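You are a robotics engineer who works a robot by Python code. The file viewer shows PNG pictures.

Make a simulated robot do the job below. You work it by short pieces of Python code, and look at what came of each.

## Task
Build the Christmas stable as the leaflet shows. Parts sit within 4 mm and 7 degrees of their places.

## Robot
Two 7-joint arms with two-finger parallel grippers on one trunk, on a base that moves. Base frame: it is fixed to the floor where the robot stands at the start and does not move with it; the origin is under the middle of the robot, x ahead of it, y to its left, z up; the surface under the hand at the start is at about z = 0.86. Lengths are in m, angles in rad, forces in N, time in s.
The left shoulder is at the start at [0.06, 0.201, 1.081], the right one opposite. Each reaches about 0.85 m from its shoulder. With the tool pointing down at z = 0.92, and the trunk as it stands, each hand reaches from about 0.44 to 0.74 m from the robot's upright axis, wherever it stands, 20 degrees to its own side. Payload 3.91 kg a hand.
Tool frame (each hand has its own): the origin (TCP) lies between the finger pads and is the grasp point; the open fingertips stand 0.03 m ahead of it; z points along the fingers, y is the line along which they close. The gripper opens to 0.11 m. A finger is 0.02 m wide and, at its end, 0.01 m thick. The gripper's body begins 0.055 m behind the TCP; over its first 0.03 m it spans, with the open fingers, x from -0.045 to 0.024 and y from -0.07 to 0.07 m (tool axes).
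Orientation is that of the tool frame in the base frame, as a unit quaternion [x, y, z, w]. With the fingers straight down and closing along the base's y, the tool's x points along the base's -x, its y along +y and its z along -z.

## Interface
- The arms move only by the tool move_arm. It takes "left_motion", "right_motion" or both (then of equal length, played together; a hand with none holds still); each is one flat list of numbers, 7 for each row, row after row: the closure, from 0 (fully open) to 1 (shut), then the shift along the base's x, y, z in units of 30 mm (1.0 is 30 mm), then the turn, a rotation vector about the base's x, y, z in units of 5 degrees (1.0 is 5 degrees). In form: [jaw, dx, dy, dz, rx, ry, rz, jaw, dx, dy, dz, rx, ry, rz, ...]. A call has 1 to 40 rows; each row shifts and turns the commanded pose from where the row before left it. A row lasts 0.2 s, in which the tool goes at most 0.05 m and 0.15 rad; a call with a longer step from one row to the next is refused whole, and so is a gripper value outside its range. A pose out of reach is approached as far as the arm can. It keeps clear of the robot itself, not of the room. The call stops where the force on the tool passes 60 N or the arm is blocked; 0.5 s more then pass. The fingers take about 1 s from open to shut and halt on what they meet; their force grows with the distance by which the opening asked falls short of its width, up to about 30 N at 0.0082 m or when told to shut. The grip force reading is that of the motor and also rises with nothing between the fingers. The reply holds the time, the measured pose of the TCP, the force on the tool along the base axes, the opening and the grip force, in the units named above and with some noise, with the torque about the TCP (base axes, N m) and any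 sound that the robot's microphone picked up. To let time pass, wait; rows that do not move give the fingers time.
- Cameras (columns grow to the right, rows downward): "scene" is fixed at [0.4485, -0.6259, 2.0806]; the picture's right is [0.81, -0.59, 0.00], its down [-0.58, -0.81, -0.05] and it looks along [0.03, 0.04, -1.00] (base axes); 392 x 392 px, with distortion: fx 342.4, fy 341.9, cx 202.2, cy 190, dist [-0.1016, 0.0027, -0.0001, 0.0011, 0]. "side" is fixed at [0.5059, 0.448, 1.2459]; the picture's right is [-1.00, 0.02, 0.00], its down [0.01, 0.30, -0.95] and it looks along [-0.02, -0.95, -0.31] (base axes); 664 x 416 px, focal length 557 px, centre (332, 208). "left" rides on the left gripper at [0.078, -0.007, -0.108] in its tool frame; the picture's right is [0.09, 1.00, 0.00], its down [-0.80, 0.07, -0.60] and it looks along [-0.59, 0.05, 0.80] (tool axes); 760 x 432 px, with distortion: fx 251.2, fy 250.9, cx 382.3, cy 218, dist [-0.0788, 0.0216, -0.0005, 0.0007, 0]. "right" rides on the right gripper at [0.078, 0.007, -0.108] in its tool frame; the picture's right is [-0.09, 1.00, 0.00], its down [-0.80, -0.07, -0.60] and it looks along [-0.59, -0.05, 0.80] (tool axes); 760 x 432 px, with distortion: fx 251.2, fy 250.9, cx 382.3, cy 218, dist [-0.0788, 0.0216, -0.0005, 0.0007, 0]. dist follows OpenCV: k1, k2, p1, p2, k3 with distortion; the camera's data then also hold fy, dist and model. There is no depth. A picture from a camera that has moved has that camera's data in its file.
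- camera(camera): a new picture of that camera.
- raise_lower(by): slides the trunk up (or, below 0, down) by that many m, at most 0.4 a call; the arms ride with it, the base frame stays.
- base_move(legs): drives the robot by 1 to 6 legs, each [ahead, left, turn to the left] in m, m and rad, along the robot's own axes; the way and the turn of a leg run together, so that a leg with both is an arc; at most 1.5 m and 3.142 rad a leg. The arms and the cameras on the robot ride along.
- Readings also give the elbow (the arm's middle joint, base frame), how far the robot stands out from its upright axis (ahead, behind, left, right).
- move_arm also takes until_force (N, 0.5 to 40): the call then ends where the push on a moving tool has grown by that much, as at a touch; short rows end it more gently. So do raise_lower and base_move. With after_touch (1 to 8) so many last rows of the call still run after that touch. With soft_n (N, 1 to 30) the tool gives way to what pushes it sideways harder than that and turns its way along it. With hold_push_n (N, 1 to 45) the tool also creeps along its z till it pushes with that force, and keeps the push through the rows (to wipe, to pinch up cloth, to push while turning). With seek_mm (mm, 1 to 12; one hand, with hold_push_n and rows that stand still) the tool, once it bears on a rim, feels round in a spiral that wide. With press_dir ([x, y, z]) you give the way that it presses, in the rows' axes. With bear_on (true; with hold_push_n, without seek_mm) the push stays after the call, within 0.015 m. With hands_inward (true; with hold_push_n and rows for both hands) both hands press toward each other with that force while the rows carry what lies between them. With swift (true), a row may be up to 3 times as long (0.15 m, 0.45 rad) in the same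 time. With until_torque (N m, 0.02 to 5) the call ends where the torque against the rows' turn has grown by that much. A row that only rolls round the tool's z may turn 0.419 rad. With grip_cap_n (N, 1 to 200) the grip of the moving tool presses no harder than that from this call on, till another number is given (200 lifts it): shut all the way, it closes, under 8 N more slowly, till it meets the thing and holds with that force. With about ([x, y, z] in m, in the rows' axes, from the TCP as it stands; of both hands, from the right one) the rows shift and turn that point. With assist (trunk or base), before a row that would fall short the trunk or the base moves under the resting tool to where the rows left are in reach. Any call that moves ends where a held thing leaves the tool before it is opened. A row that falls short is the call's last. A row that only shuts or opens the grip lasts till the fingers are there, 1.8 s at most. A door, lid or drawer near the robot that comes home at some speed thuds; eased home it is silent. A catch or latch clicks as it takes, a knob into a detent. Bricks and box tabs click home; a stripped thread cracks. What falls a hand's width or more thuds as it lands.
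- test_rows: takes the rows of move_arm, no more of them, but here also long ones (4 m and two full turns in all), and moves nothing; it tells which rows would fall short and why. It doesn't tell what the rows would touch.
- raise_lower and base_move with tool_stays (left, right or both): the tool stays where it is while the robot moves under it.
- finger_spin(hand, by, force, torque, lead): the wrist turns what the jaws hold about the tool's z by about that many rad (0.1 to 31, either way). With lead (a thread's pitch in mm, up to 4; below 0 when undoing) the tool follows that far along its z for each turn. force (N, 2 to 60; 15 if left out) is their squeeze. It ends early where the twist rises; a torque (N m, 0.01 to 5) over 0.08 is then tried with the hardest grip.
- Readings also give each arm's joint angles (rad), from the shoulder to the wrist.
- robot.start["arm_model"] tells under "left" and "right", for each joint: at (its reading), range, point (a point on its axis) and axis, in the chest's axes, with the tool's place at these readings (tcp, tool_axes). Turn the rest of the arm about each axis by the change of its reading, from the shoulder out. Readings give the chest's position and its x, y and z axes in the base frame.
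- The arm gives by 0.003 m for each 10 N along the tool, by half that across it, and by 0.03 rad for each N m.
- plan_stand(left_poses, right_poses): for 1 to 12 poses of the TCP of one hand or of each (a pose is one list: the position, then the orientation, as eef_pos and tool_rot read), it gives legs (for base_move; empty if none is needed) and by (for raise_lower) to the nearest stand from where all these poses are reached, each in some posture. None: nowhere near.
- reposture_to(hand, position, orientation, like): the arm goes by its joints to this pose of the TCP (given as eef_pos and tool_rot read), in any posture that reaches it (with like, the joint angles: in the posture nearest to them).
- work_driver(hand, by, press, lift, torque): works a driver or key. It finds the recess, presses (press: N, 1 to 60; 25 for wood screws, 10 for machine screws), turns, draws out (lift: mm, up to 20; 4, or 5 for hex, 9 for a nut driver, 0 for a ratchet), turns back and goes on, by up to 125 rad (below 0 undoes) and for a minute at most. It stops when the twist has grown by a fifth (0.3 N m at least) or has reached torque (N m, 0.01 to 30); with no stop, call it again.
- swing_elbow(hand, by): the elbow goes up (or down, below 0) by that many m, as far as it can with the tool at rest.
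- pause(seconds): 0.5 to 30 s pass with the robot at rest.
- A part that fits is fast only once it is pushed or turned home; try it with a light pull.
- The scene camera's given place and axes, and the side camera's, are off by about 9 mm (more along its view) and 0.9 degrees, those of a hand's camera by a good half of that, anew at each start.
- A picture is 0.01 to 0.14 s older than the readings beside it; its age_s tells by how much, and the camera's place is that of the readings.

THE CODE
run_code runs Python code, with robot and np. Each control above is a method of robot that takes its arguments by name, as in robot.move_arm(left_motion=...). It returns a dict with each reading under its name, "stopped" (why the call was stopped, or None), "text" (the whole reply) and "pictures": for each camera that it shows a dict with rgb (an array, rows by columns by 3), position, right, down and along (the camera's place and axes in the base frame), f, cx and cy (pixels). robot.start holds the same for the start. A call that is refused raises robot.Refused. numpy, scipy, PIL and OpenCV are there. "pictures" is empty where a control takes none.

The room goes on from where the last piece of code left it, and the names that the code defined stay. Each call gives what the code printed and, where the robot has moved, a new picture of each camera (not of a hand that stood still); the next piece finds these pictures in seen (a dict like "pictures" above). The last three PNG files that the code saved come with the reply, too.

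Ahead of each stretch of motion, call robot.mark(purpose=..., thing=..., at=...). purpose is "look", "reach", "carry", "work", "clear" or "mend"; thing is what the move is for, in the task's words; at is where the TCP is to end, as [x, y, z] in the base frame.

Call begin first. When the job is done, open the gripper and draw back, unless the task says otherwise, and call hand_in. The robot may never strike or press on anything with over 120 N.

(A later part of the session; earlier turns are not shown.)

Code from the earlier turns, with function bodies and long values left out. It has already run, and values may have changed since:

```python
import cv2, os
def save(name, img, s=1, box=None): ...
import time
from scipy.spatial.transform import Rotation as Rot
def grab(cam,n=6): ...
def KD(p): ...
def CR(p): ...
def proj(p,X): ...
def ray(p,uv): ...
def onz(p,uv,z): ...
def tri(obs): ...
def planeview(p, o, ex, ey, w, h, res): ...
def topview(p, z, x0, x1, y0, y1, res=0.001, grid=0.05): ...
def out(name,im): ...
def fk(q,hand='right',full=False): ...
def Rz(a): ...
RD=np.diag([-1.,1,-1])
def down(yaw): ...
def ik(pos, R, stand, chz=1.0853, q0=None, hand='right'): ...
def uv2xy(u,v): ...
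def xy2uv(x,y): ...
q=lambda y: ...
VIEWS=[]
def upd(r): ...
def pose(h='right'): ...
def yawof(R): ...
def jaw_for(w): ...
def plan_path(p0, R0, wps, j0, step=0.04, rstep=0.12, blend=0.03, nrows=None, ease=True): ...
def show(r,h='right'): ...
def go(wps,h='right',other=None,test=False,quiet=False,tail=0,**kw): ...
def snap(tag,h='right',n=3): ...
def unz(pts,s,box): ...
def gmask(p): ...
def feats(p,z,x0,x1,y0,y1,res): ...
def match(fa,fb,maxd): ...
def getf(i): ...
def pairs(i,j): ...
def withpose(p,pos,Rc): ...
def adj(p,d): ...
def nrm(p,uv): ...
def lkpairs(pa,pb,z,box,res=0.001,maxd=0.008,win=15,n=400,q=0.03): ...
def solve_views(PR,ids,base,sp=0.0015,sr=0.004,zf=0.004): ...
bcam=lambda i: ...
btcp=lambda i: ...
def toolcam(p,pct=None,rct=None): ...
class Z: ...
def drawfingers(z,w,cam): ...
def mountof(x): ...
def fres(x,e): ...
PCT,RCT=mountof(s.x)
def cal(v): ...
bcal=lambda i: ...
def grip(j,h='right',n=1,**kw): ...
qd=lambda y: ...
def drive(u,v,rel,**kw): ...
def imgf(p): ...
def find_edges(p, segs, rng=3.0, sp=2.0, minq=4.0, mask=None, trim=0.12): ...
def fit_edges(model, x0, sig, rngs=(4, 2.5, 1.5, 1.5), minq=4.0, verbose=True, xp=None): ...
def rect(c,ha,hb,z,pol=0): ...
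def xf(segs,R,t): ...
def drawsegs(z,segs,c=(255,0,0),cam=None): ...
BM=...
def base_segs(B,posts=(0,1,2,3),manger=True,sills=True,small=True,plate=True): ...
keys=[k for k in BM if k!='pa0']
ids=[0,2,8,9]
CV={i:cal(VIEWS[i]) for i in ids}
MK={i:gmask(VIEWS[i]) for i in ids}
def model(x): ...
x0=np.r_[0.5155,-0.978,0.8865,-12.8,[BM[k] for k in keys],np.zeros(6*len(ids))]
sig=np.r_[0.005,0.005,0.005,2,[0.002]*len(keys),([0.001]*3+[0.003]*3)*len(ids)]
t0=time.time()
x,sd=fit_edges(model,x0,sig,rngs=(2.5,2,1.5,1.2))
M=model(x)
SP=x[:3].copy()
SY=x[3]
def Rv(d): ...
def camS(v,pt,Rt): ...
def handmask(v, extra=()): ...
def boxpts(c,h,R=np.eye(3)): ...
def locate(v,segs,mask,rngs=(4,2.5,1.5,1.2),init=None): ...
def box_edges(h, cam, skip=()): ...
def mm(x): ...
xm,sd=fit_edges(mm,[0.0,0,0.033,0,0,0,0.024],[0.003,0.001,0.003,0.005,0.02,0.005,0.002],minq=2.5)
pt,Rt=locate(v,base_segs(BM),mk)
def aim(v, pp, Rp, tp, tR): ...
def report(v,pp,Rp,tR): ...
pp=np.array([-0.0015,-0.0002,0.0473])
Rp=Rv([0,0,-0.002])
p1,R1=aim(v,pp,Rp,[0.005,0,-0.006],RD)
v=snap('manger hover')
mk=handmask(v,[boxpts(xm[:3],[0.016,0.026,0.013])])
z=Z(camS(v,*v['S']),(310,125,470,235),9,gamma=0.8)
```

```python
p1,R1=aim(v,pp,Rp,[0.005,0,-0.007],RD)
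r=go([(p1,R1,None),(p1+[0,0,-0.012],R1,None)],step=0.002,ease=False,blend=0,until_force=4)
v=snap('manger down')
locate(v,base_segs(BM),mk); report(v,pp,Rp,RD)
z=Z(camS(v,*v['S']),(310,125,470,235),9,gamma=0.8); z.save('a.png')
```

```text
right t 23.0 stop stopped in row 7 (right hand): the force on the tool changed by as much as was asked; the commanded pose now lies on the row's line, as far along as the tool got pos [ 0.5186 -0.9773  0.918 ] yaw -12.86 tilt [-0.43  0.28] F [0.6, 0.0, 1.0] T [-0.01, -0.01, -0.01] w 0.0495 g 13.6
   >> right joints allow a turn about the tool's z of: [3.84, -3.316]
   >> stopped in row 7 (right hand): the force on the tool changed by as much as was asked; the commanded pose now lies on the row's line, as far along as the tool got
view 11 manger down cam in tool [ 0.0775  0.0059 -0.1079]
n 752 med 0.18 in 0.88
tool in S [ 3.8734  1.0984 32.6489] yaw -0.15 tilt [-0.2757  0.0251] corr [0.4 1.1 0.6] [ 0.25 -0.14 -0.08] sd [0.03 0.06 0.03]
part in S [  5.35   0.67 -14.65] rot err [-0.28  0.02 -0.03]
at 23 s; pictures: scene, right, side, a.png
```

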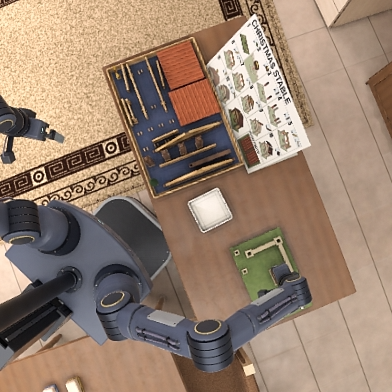

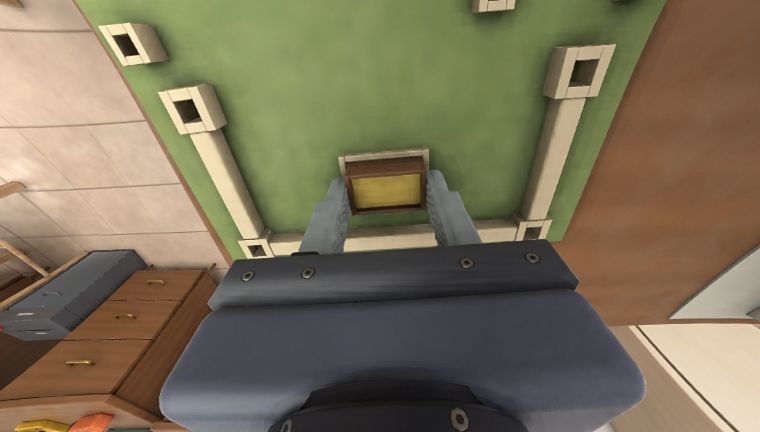

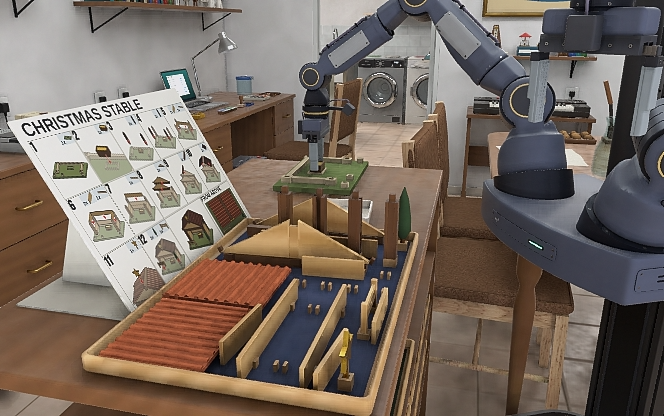

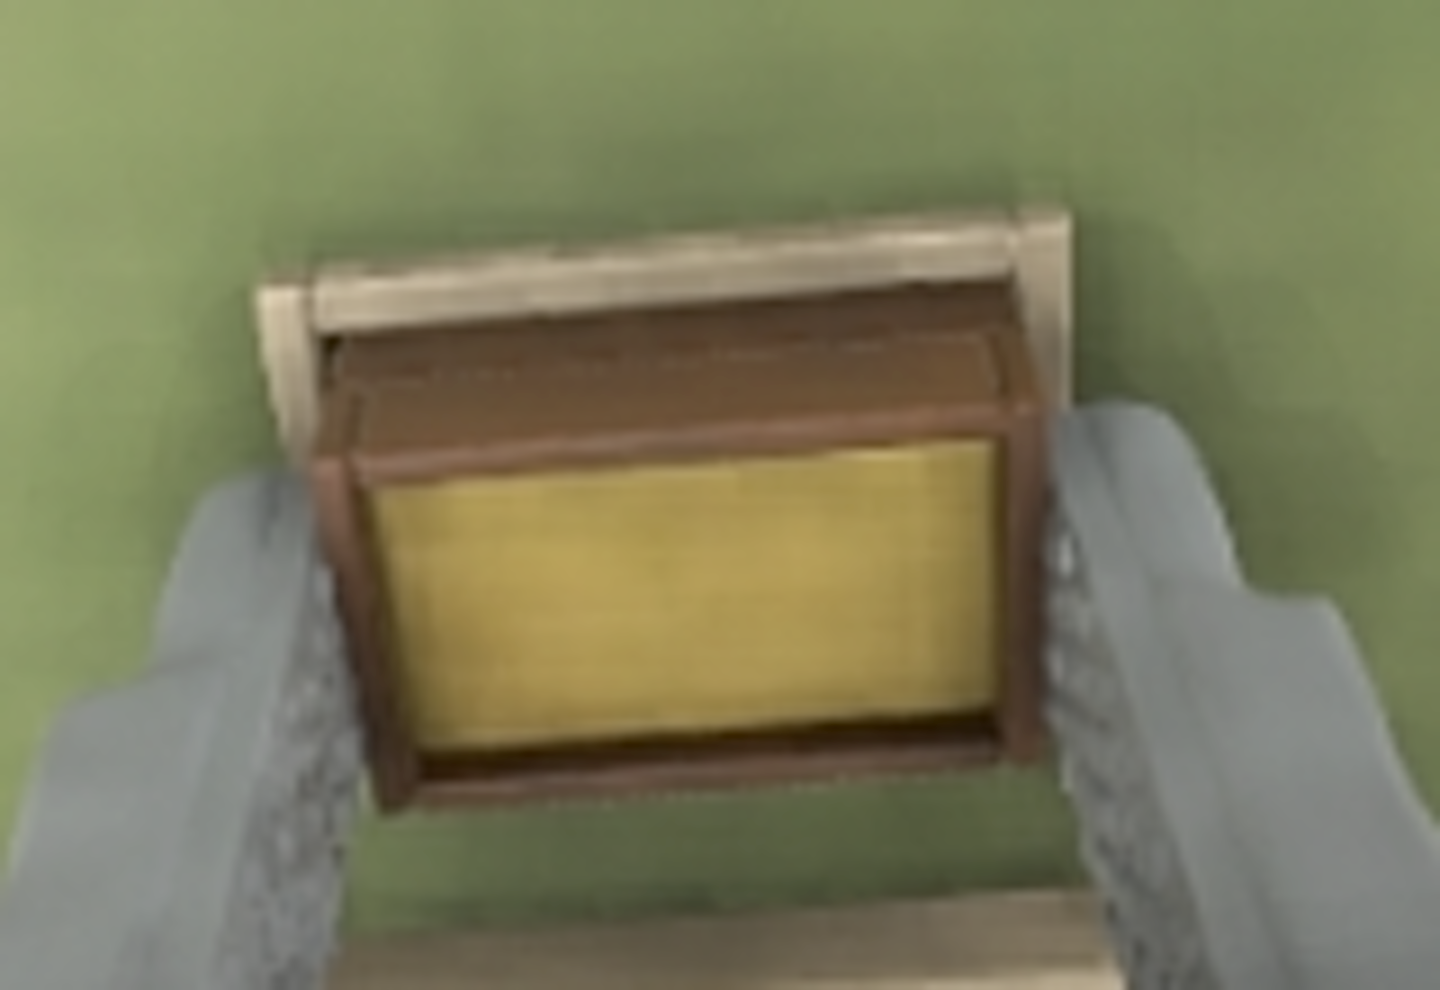

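```python
Z(VIEWS[2],(255,10,345,205),7,gamma=0.65).save('a.png')
Z(VIEWS[7],(115,35,275,255),6,gamma=0.65).save('b.png')
Z(VIEWS[8],(545,10,760,215),6,gamma=0.65).save('c.png')
```

```text
at 23 s; pictures: a.png, b.png, c.png
```

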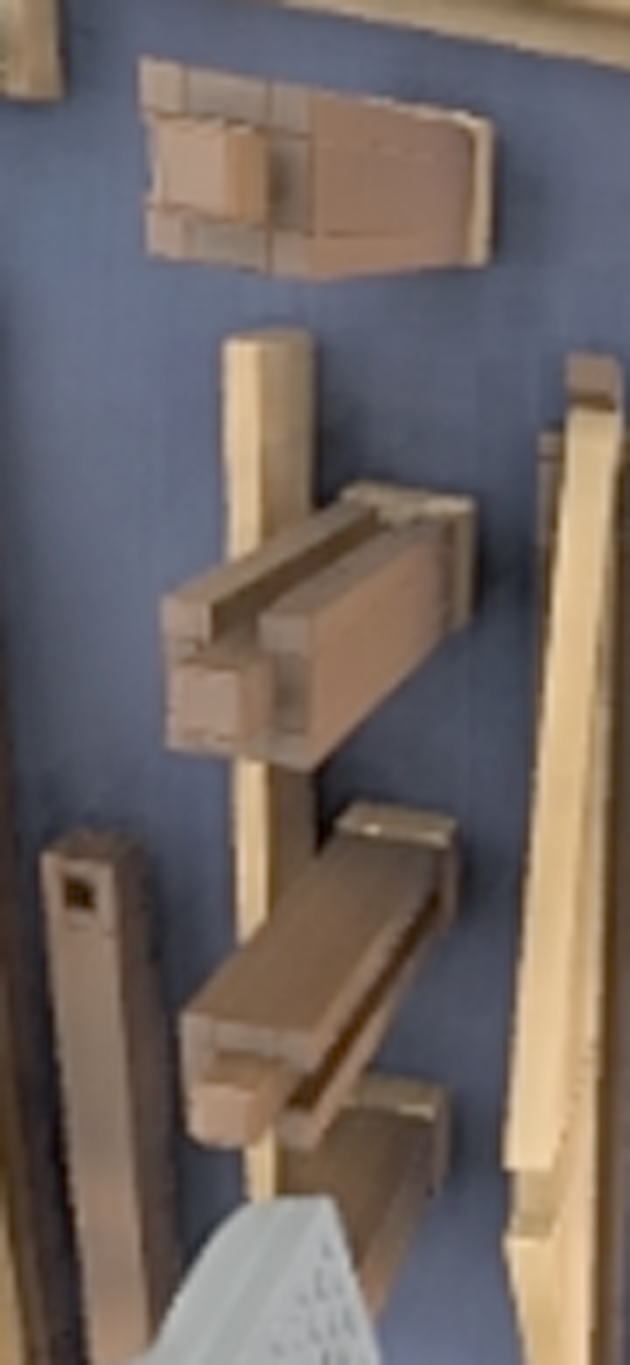

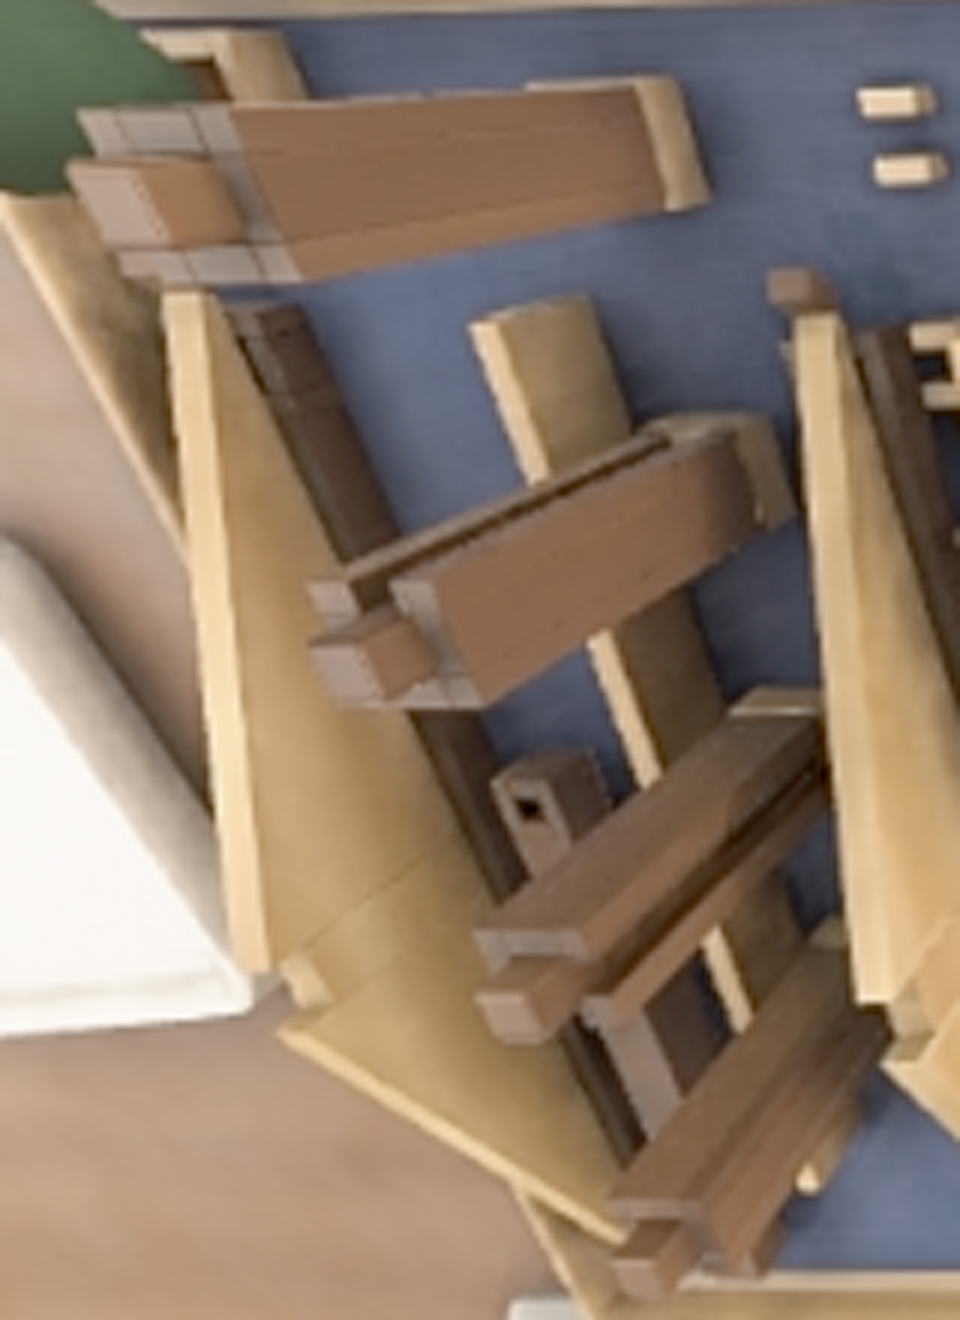

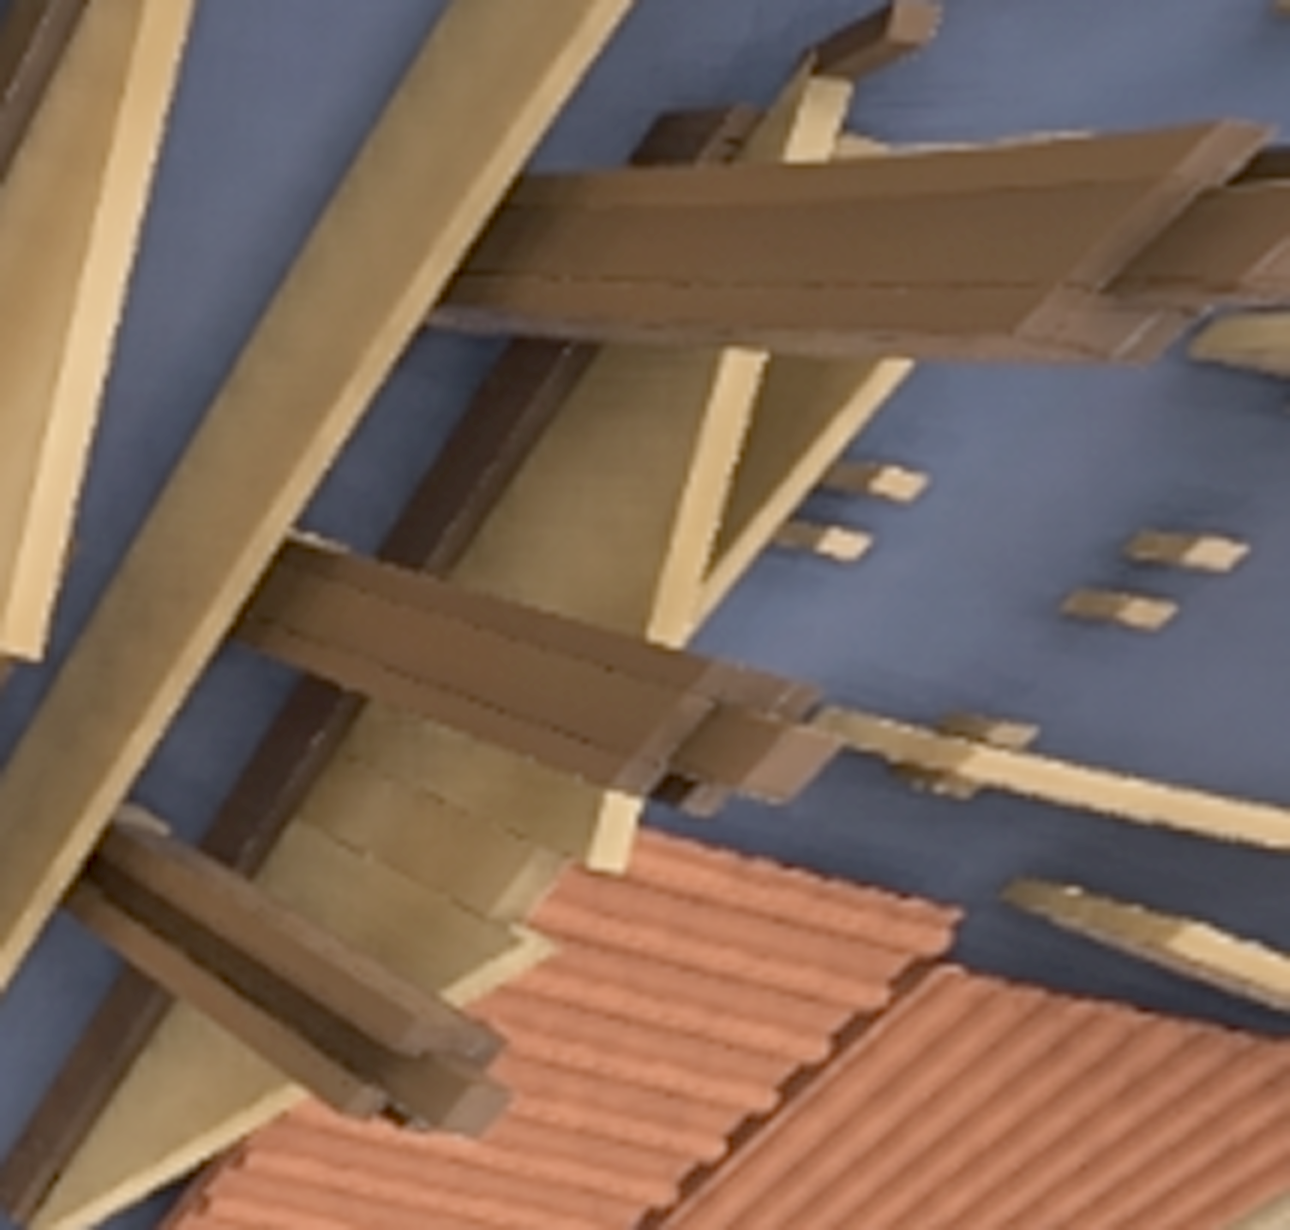

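```python
def U(v,box,sc,pt): return (cal(VIEWS[v]),unz([pt],sc,box)[0])
b2=(255,10);b7=(115,35);b8=(545,10)
print('p1 tenon',tri([U(2,b2,7,(192,168)),U(7,b7,6,(117,205))]))
print('p1 corner(+v,-u)',tri([U(2,b2,7,(313,93)),U(7,b7,6,(231,108))]))
print('p1 corner(+v,+u)',tri([U(2,b2,7,(313,278)),U(7,b7,6,(305,282))]))
print('p1 foot',tri([U(2,b2,7,(473,125)),U(7,b7,6,(638,88))]))
print('p2 tenon',tri([U(2,b2,7,(208,701)),U(7,b7,6,(347,674))]))
print('p3 tenon',tri([U(2,b2,7,(220,1114)),U(7,b7,6,(512,1014)),U(8,b8,6,(790,765))]))
print('p4 tenon',tri([U(7,b7,6,(640,1278)),U(8,b8,6,(478,1108))]))
print('g1 apex',tri([U(2,b2,7,(528,1166)),U(7,b7,6,(875,1001)),U(8,b8,6,(610,872))]))
print('g2 apex',tri([U(7,b7,6,(255,970)),U(8,b8,6,(25,658))]))
```

```text
p1 tenon (array([ 0.3973, -0.4054,  0.9836]), [array([-0.1, -1.1]), array([0.6, 1.1])])
p1 corner(+v,-u) (array([ 0.3908, -0.3928,  0.9715]), [array([-0. , -1.3]), array([0.7, 1.4])])
p1 corner(+v,+u) (array([ 0.4096, -0.3976,  0.9722]), [array([-0. , -0.7]), array([0.3, 0.7])])
p1 foot (array([ 0.3907, -0.3935,  0.8738]), [array([-0. , -0.6]), array([0.2, 0.6])])
p2 tenon (array([ 0.4555, -0.4211,  0.9828]), [array([-0. , -0.3]), array([0.1, 0.3])])
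p3 tenon (array([ 0.5127, -0.4361,  0.9837]), [array([ 0.6, -0.9]), array([-0.8,  0.1]), array([-0.7,  1.3])])
p4 tenon (array([ 0.5699, -0.4508,  0.9835]), [array([-0.2, -1. ]), array([0. , 1.2])])
g1 apex (array([ 0.5468, -0.4037,  0.9406]), [array([ 0.3, -0.4]), array([-0.3, -0. ]), array([-0.2,  0.5])])
g2 apex (array([ 0.5059, -0.5271,  0.9404]), [array([-0.1, -0.2]), array([-0. ,  0.3])])
at 23 s; pictures: none, as the robot has not moved
```

```python
POST={1:(0.3973,-0.4054),2:(0.4555,-0.4211),3:(0.5127,-0.4361),4:(0.5703,-0.4512)}
p,R=pose()
robot.mark(purpose='clear',thing='manger',at=[float(p[0]),float(p[1]),0.98])
grip(jaw_for(0.066))
wp=[(p+[0,0,0.06],None,None),([0.54,-0.80,1.035],down(-14),jaw_for(0.05)),([*POST[4],1.035],down(-15),jaw_for(0.044))]
go(wp,test=True)
robot.mark(purpose='reach',thing='back left post',at=[*POST[4],0.968])
r=go(wp,step=0.045,blend=0.05,tail=1)
v=snap('above post4')
Z(v,(230,0,560,265),4.5,gamma=0.7).save('a.png')
```

```text
right t 23.8 stop None pos [ 0.5193 -0.977   0.9176] yaw -12.86 tilt [-0.42  0.39] F [-0.03, 0.02, 0.02] T [-0.01, -0.03, 0.03] w 0.0661 g 0.0
   >> right joints allow a turn about the tool's z of: [3.84, -3.316]
17 rows: every row is in reach
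right t 28.0 stop None pos [ 0.5699 -0.4519  1.035 ] yaw -14.93 tilt [ 0.23 -0.03] F [-0.1, -0.3, 0.1] T [-0.03, -0.01, -0.01] w 0.044 g 0.1
   >> right joints allow a turn about the tool's z of: [2.269, -4.014]
view 12 above post4 cam in tool [ 0.0781  0.0073 -0.1088]
at 28 s; pictures: scene, right, side, a.png
```

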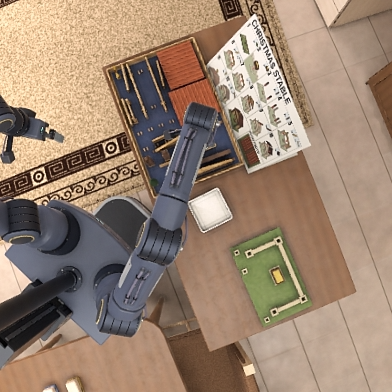

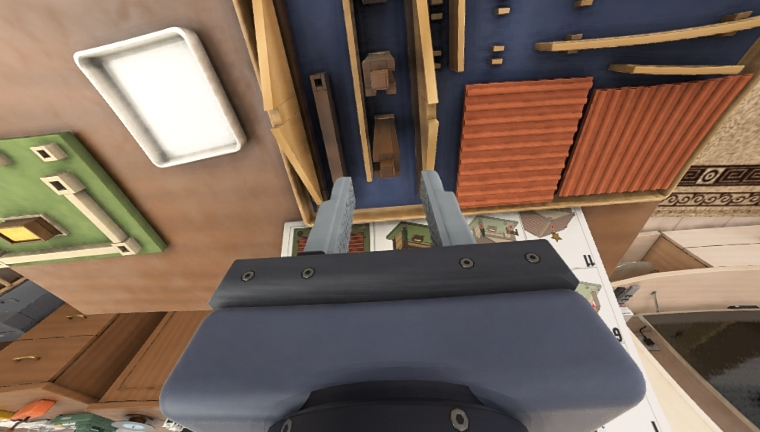

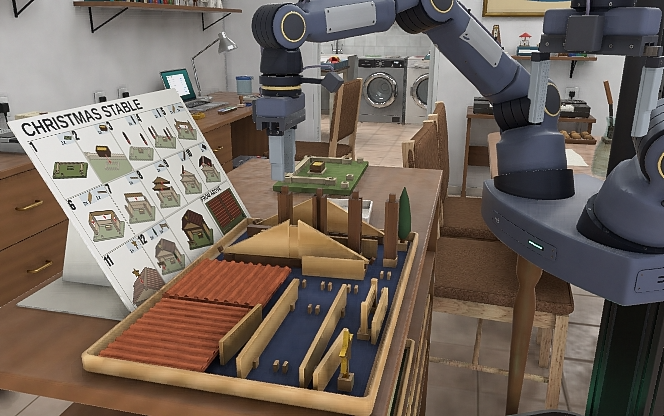

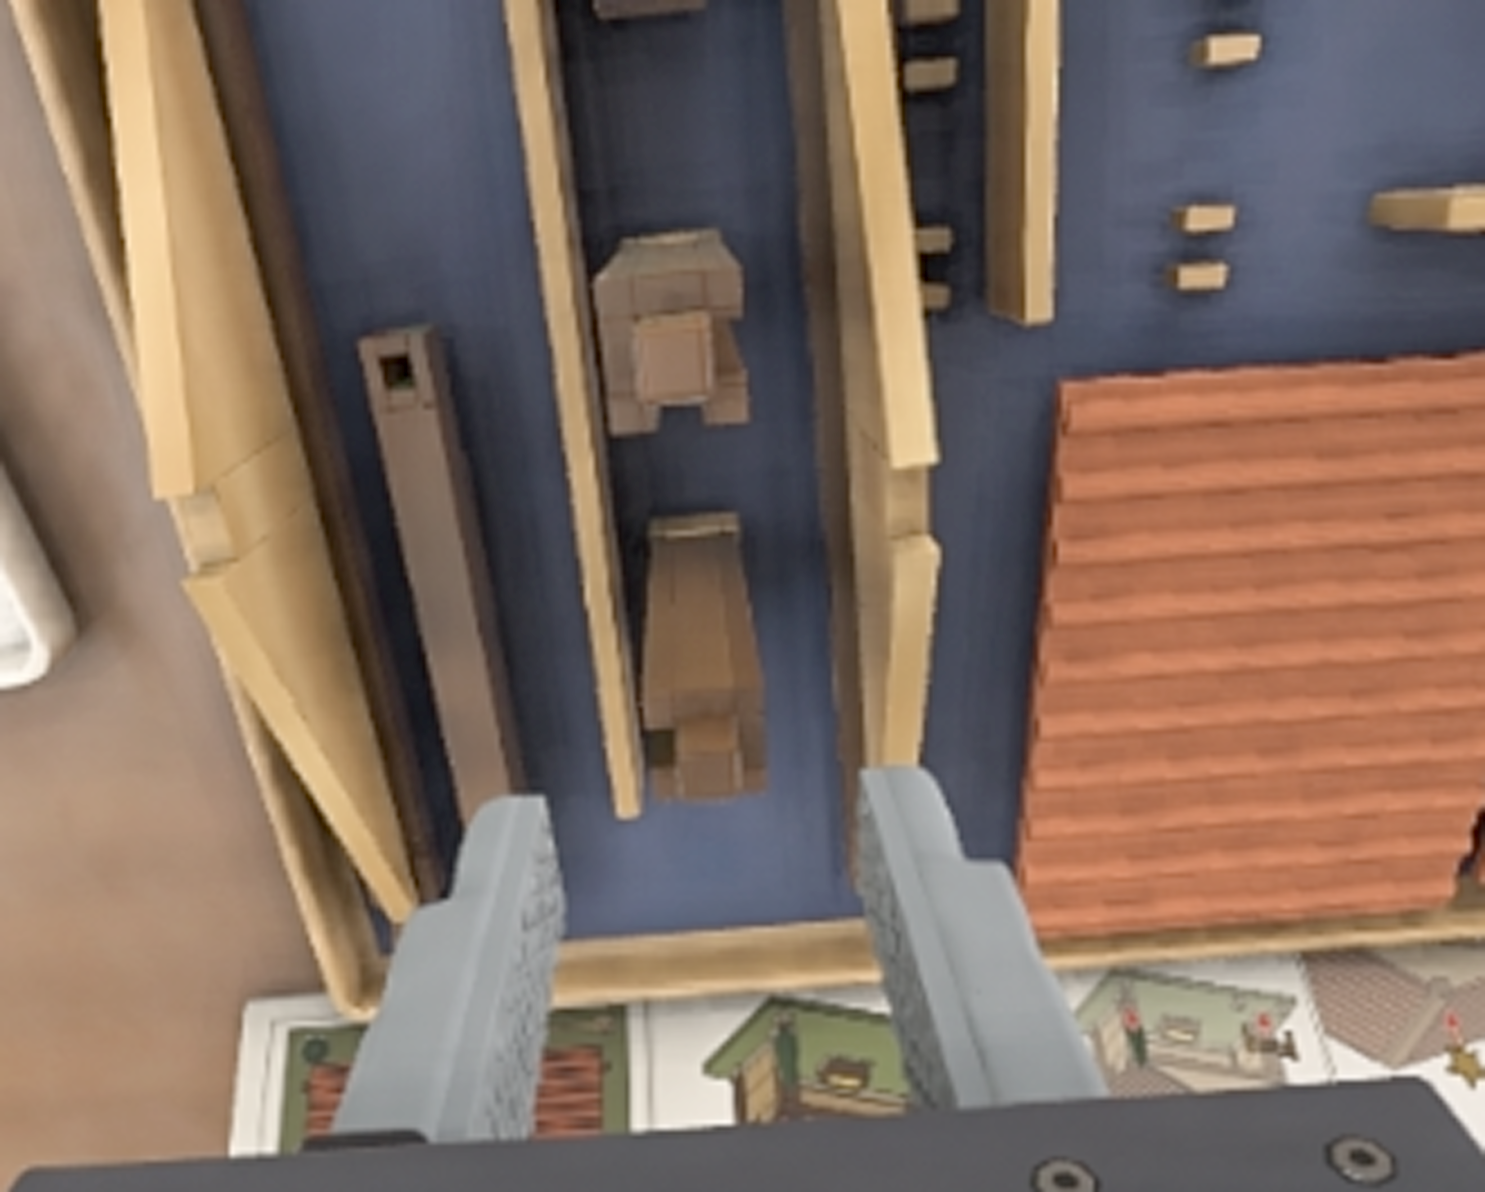

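```python
PM=dict(h=0.010,L=0.100,t=0.005,tl=0.012,g=0.0037,gd=0.005)
def post_segs(cam,grooves,PM=PM,foot=True):
    # origin: centre of the top shoulder, z up; cam: camera position in this frame; grooves: list of (dx,dy)
    h,L,t,tl,g,gd=[PM[k] for k in('h','L','t','tl','g','gd')]; S=[]
    for s in box_edges([h,h,L/2],cam-np.array([0,0,-L/2])):
        a,b=s[0]+[0,0,-L/2],s[1]+[0,0,-L/2]
        if abs(a[2]-b[2])<1e-6:
            mid=(a+b)/2; d=tuple(int(round(x)) for x in mid[:2]/h)
            if a[2]<-L/2 and not foot: continue
            back=(np.array(d)@cam[:2])<h
            if d in grooves or (back and a[2]>-L/2):
                k=(h-g)/(2*h) if d in grooves and not back else 0.2
                S+=[(a,a+(b-a)*k,0),(b+(a-b)*k,b,0)]; continue
        S.append((a,b,0))
    for s in box_edges([t,t,tl/2],cam-np.array([0,0,tl/2])):
        a,b=s[0]+[0,0,tl/2],s[1]+[0,0,tl/2]
        if a[2]>tl/2 or b[2]>tl/2: S.append((a,b,0))
    return S
def post_world(c,x,grooves,PM=PM,foot=True):
    R=Rv([x[4],x[5],0])@Rz(x[3]); return xf(post_segs(R.T@(c['position']-x[:3]),grooves,PM,foot),R,x[:3])
G={1:[(0,-1)],2:[(-1,0)],3:[(0,1),(1,0)],4:[(0,-1),(1,0)]}
ims=[]
for i in (4,7,8,12):
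    c=cal(VIEWS[i]); u=proj(c,[*POST[4],0.975]).astype(int)
    z=Z(c,(max(u[0]-25,0),u[1]-25,max(u[0]-25,0)+50,u[1]+25),8,gamma=0.6); a=z.im.copy()
    drawsegs(z,post_world(c,np.array([*POST[4],0.972,-15,0,0]),G[4])); ims.append(np.vstack([a,z.im]))
out('a.png',np.hstack(ims))
c=cal(VIEWS[12]); imgf(c); mk=handmask(VIEWS[12])
def mm(x):
    P_=dict(PM,t=x[12],tl=x[13],L=x[14])
    return [(c,post_world(c,x[:6],G[4],P_)+post_world(c,x[6:12],G[3],P_),mk)]
x,sd=fit_edges(mm,[*POST[4],0.972,-15,0,0,*POST[3],0.972,-15,0,0,0.005,0.012,0.1],[0.002,0.002,0.001,2,0.02,0.02]*2+[0.001,0.001,0.001],minq=2,rngs=(2.5,2,1.5,1.2)); print(x,sd)
drawsegs(Z(c,(340,40,430,190),8,gamma=0.7),mm(x)[0][1]).save('b.png')
```

```text
n 182 med 0.20 in 0.96
[  0.5699  -0.4512   0.9722 -15.3926  -0.01    -0.0048   0.5119  -0.4358   0.972  -14.7779  -0.0016   0.0153   0.0054   0.0095   0.0998] [0.0003 0.0001 0.0008 0.6621 0.0025 0.0035 0.0001 0.0001 0.0007 0.4685 0.004  0.0019 0.0001 0.0004 0.001 ]
at 28 s; pictures: a.png, b.png
```

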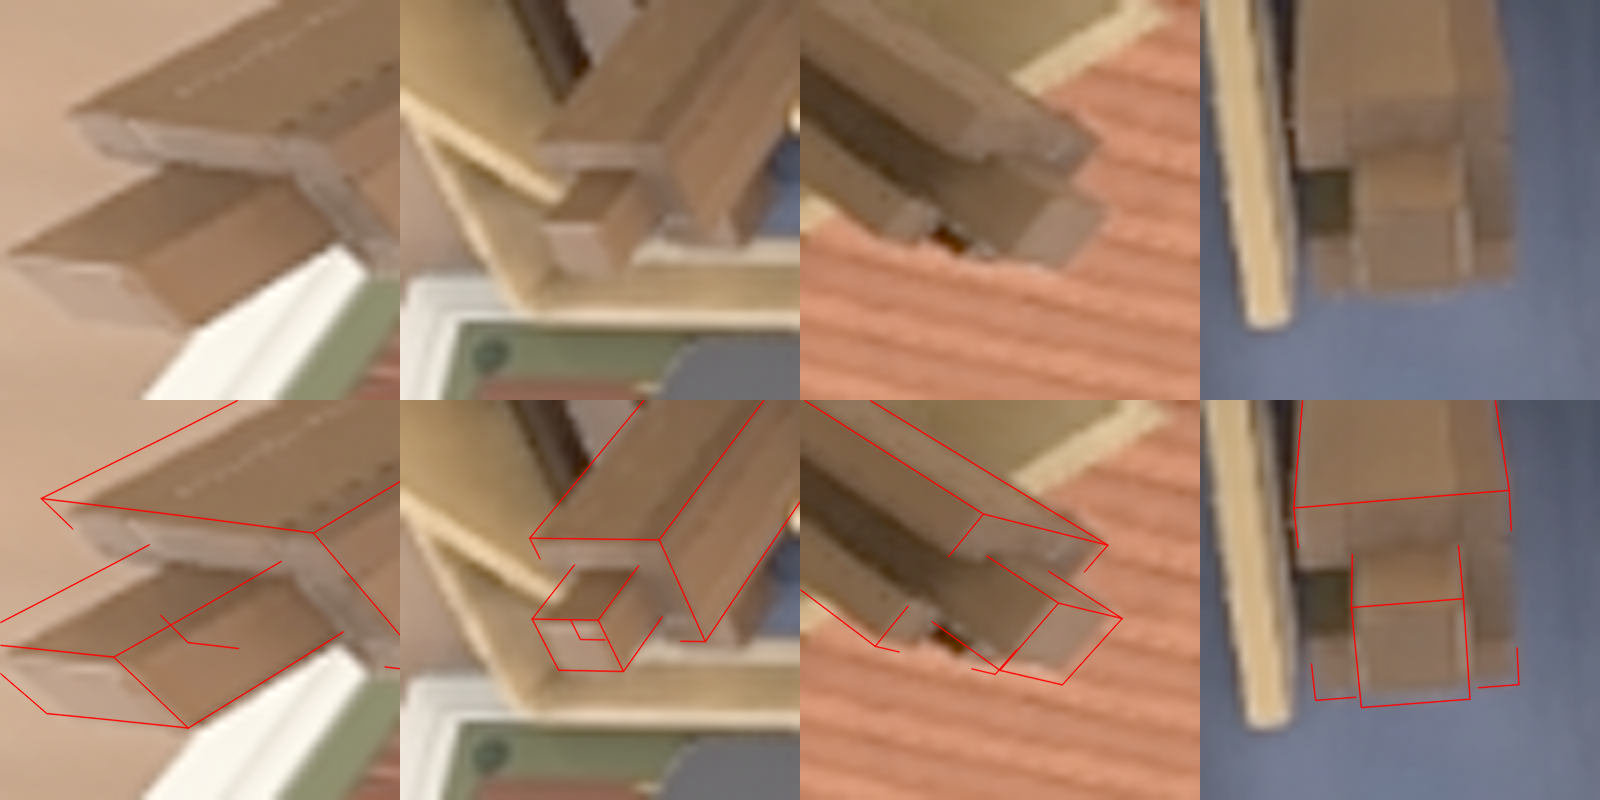

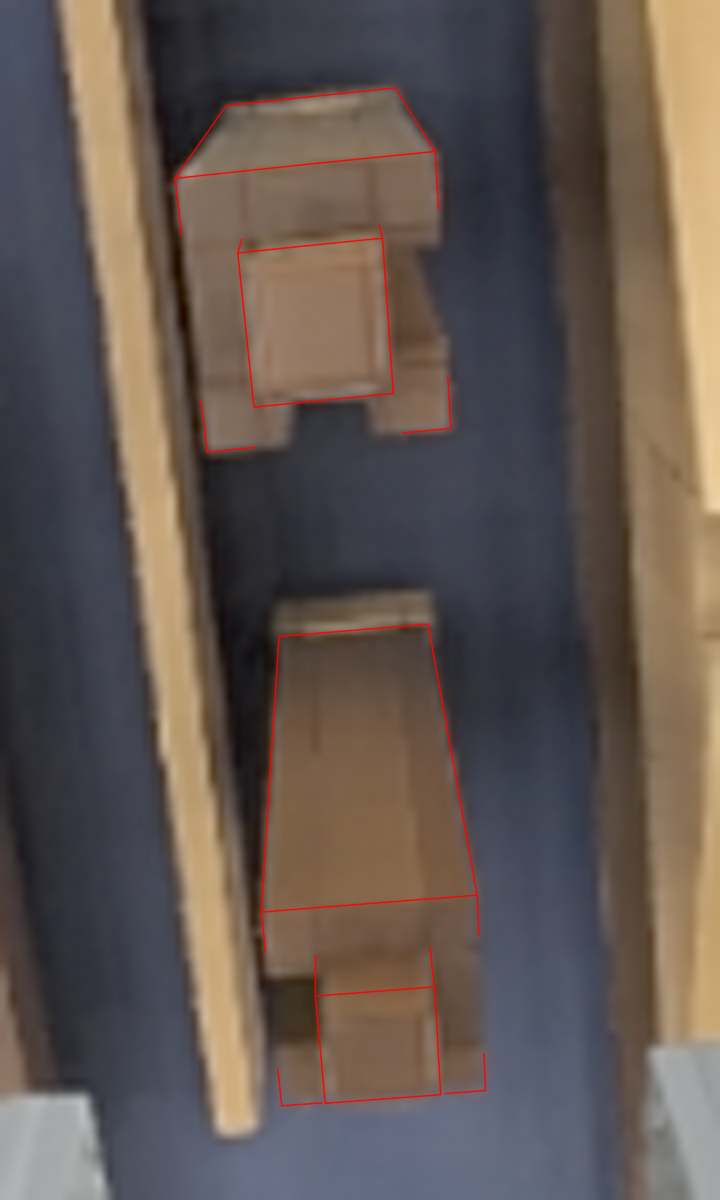

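```python
PM.update(t=0.0052,tl=0.0102)
def off(v): return pose()[0]-cal(v)['tcp']
o=off(VIEWS[12]); print(o)
tp=np.array([x[0],x[1],0.966])+o
r=go([(tp+[0,0,0.03],down(-15.1),None),(tp,down(-15.1),None)],step=0.03,tail=1)
grip(1.0,grip_cap_n=200)
v=snap('post4 gripped')
robot.mark(purpose='carry',thing='back left post',at=[0.5933,-0.882,0.98])
p,R=pose()
r=go([(p+[0,0,0.025],None,None)],step=0.012)
v=snap('post4 lifted')
Z(v,(300,80,470,265),7,gamma=0.7).save('a.png')
```

```text
[-0.     -0.     -0.0005]
right t 29.3 stop None pos [ 0.5709 -0.4505  0.9639] yaw -15.29 tilt [-0.13 -0.1 ] F [-1.3, 0.0, -0.6] T [-0.02, 0.04, 0.02] w 0.044 g 0.1
   >> right joints allow a turn about the tool's z of: [2.269, -4.189]
right t 30.3 stop None pos [ 0.5706 -0.4509  0.9657] yaw -15.29 tilt [-0.24 -0.08] F [-0.06, -0.03, 0.05] T [-0.02, 0.03, -0.01] w 0.0196 g 29.0
   >> right joints allow a turn about the tool's z of: [2.269, -4.189]
view 13 post4 gripped cam in tool [ 0.0783  0.0063 -0.1094]
right t 31.7 stop None pos [ 0.5693 -0.4496  0.9909] yaw -15.29 tilt [-0.24 -0.08] F [-1.2, 0.2, -0.2] T [0.01, -0.02, 0.02] w 0.0196 g 30.0
   >> right joints allow a turn about the tool's z of: [2.269, -4.189]
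view 14 post4 lifted cam in tool [ 0.077   0.0061 -0.1083]
at 32 s; pictures: scene, right, side, a.png
```

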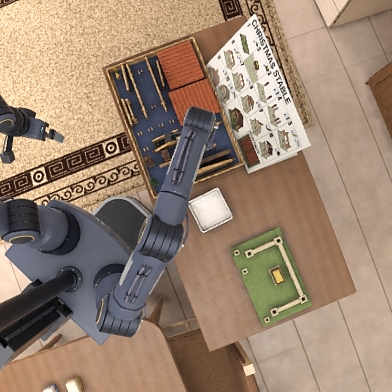

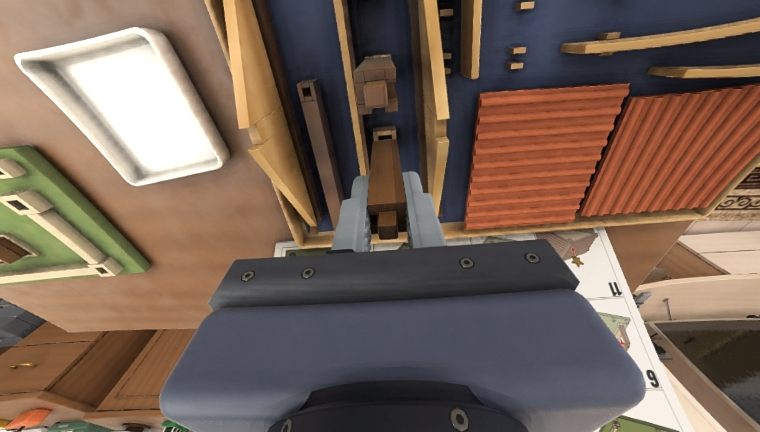

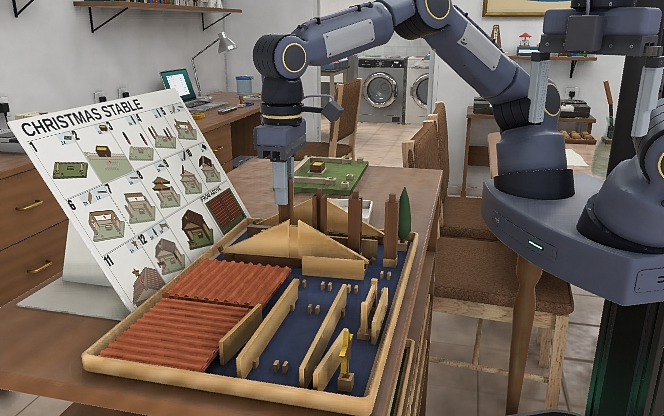

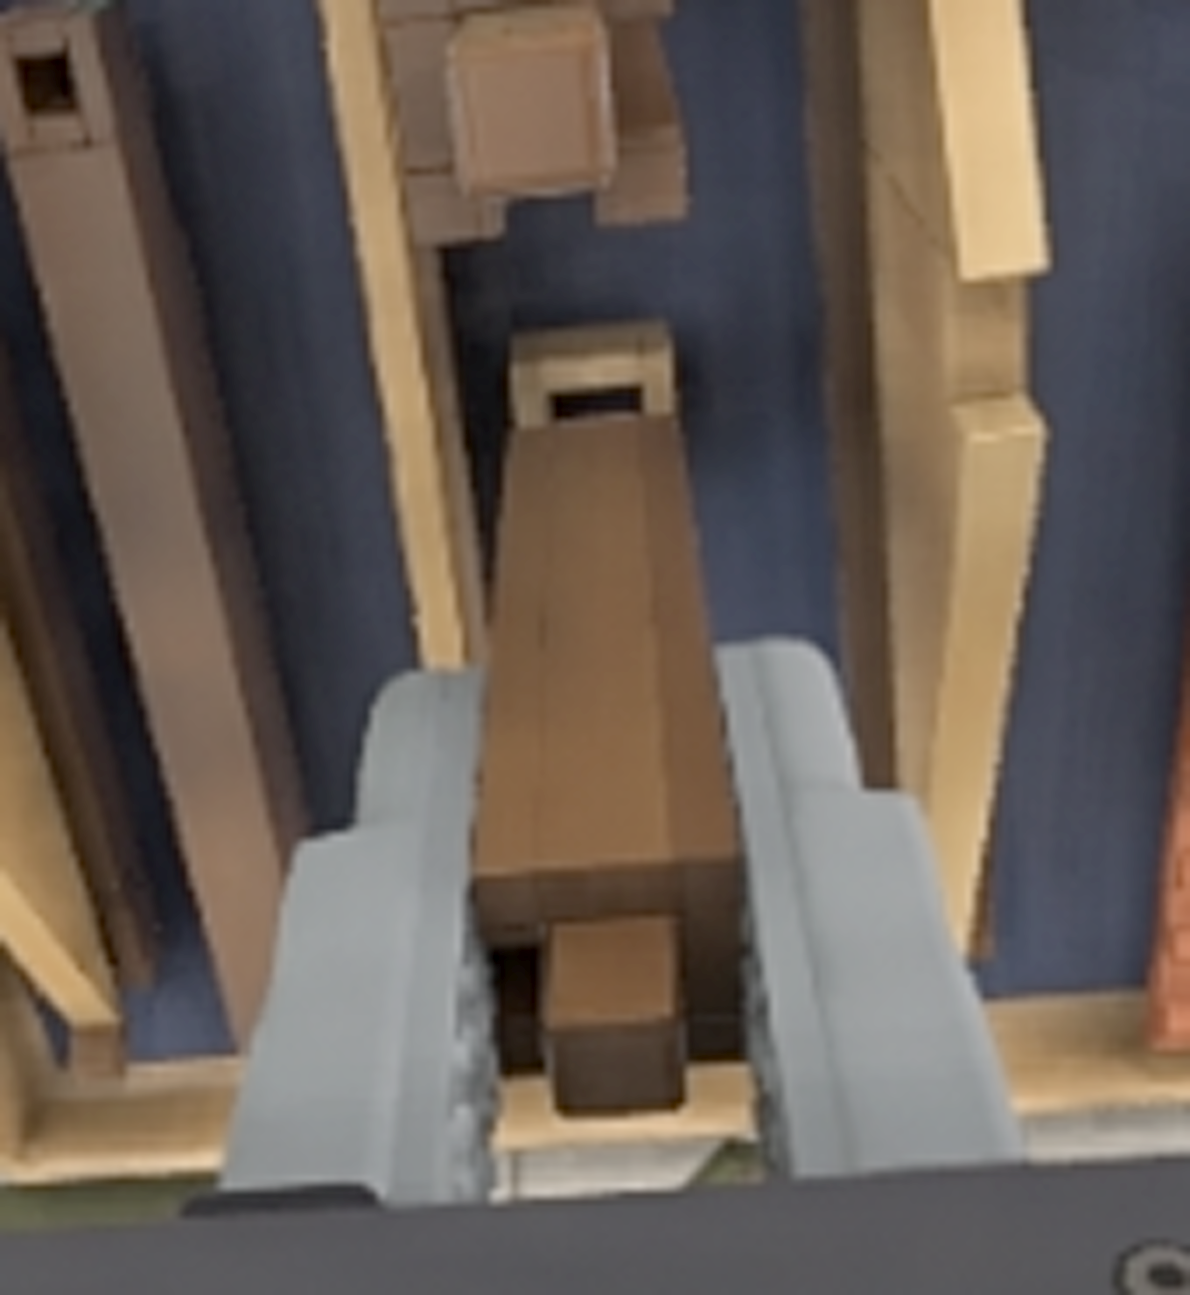

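```python
def S2W(p): return SP+Rz(SY)@np.array(p,float)
p,R=pose(); BLw=S2W([0.055,0.11,0])
wp=[([p[0]-0.002,p[1],1.062],None,None),([0.565,-0.60,1.062],down(-45),None),([BLw[0],BLw[1]+0.02,1.05],down(SY-85),None),([BLw[0],BLw[1],1.015],down(SY-90),None)]
go(wp,test=True)
r=go(wp,step=0.045,blend=0.03,tail=1)
v=snap('post BL high')
def fit_post_tool(v,grooves,z0=-0.006,x0=None):
    # post frame in tool: origin top shoulder, post z = -tool z, post x = -tool x
    c=toolcam(v); imgf(v)
    def P(x): return x[:3],Rv(x[3:6])@RD
    def mm(x):
        t,R=P(x); return [(toolcam(v),xf(post_segs(R.T@(PCT-t),grooves),R,t),None)]
    x,sd=fit_edges(mm,[0,0,z0,0,0,0] if x0 is None else x0,[0.002,0.0005,0.0015,0.005,0.015,0.003],minq=2.5,rngs=(3,2,1.5,1.2),xp=[0,0,z0,0,0,0])
    t,R=P(x); foot=t+R@np.array([0,0,-PM['L']])
    print('post top',t*1000,'rot',np.degrees(x[3:]),'foot',foot*1000,'sd',sd[:3]*1000,np.degrees(sd[3:]))
    return foot,R,mm(x)[0][1]
pp,Rp,sg=fit_post_tool(v,G[4])
mk=handmask(v,[boxpts([0,0,0.04],[0.012,0.011,0.058])])
mang=boxpts([0.005,0,-0.002],[0.016,0.026,0.013])
def occl(v,mask,sets):
    c=cal(v); m=mask.copy()
    for P in sets:
        P=np.array([S2W(a) for a in P]); P=np.vstack([np.linspace(a,b,6) for a in P for b in P]); u=proj(c,P); u=u[np.isfinite(u).all(1)]
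        if len(u)<3: continue
        h=cv2.convexHull(np.clip(u,-3000,3000).astype(np.int32)); cv2.fillConvexPoly(m,h,0); cv2.polylines(m,[h],True,0,5)
    return m
OCC=[mang]
locate(v,base_segs(BM,manger=False),occl(v,mk,OCC)); tR=Rz(-90); report(v,pp,Rp,tR)
z=Z(camS(v,*v['S']),(200,0,680,265),3,gamma=0.8); drawsegs(z,base_segs(BM)); drawsegs(z,sg,(0,255,255),toolcam(v)).save('a.png')
z=Z(camS(v,*v['S']),(345,100,425,250),8,gamma=0.7); drawsegs(z,sg,(0,255,255),toolcam(v)).save('b.png')
Z(robot.camera(camera='side')['pictures']['side'],(255,80,375,200),8).save('c.png')
```

```text
17 rows: every row is in reach
right t 36.2 stop None pos [ 0.5935 -0.8825  1.0166] yaw -102.59 tilt [-0.25 -0.05] F [0.7, -0.5, -1.2] T [0.01, -0.03, -0.02] w 0.0196 g 29.8
   >> right joints allow a turn about the tool's z of: [1.745, -4.887]
view 15 post BL high cam in tool [ 0.0761  0.0064 -0.1088]
n 145 med 0.24 in 0.79
post top [ 0.6337 -0.044  -6.4877] rot [ 0.0734 -0.2376 -0.0188] foot [ 0.2191 -0.1719 93.5113] sd [0.3    0.0736 0.4383] [0.0775 0.1352 0.1631]
n 299 med 0.09 in 0.99
tool in S [ 58.0953 111.3367 130.7471] yaw -89.84 tilt [-0.1812 -0.2154] corr [ 3.2  2.5 -0.3] [ 0.06 -0.11 -0.08] sd [0.41 0.39 0.39]
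part in S [ 58.27 111.26  37.24] rot err [-0.42 -0.14  0.18]
at 36 s; pictures: scene, right, side, a.png, b.png, c.png
```

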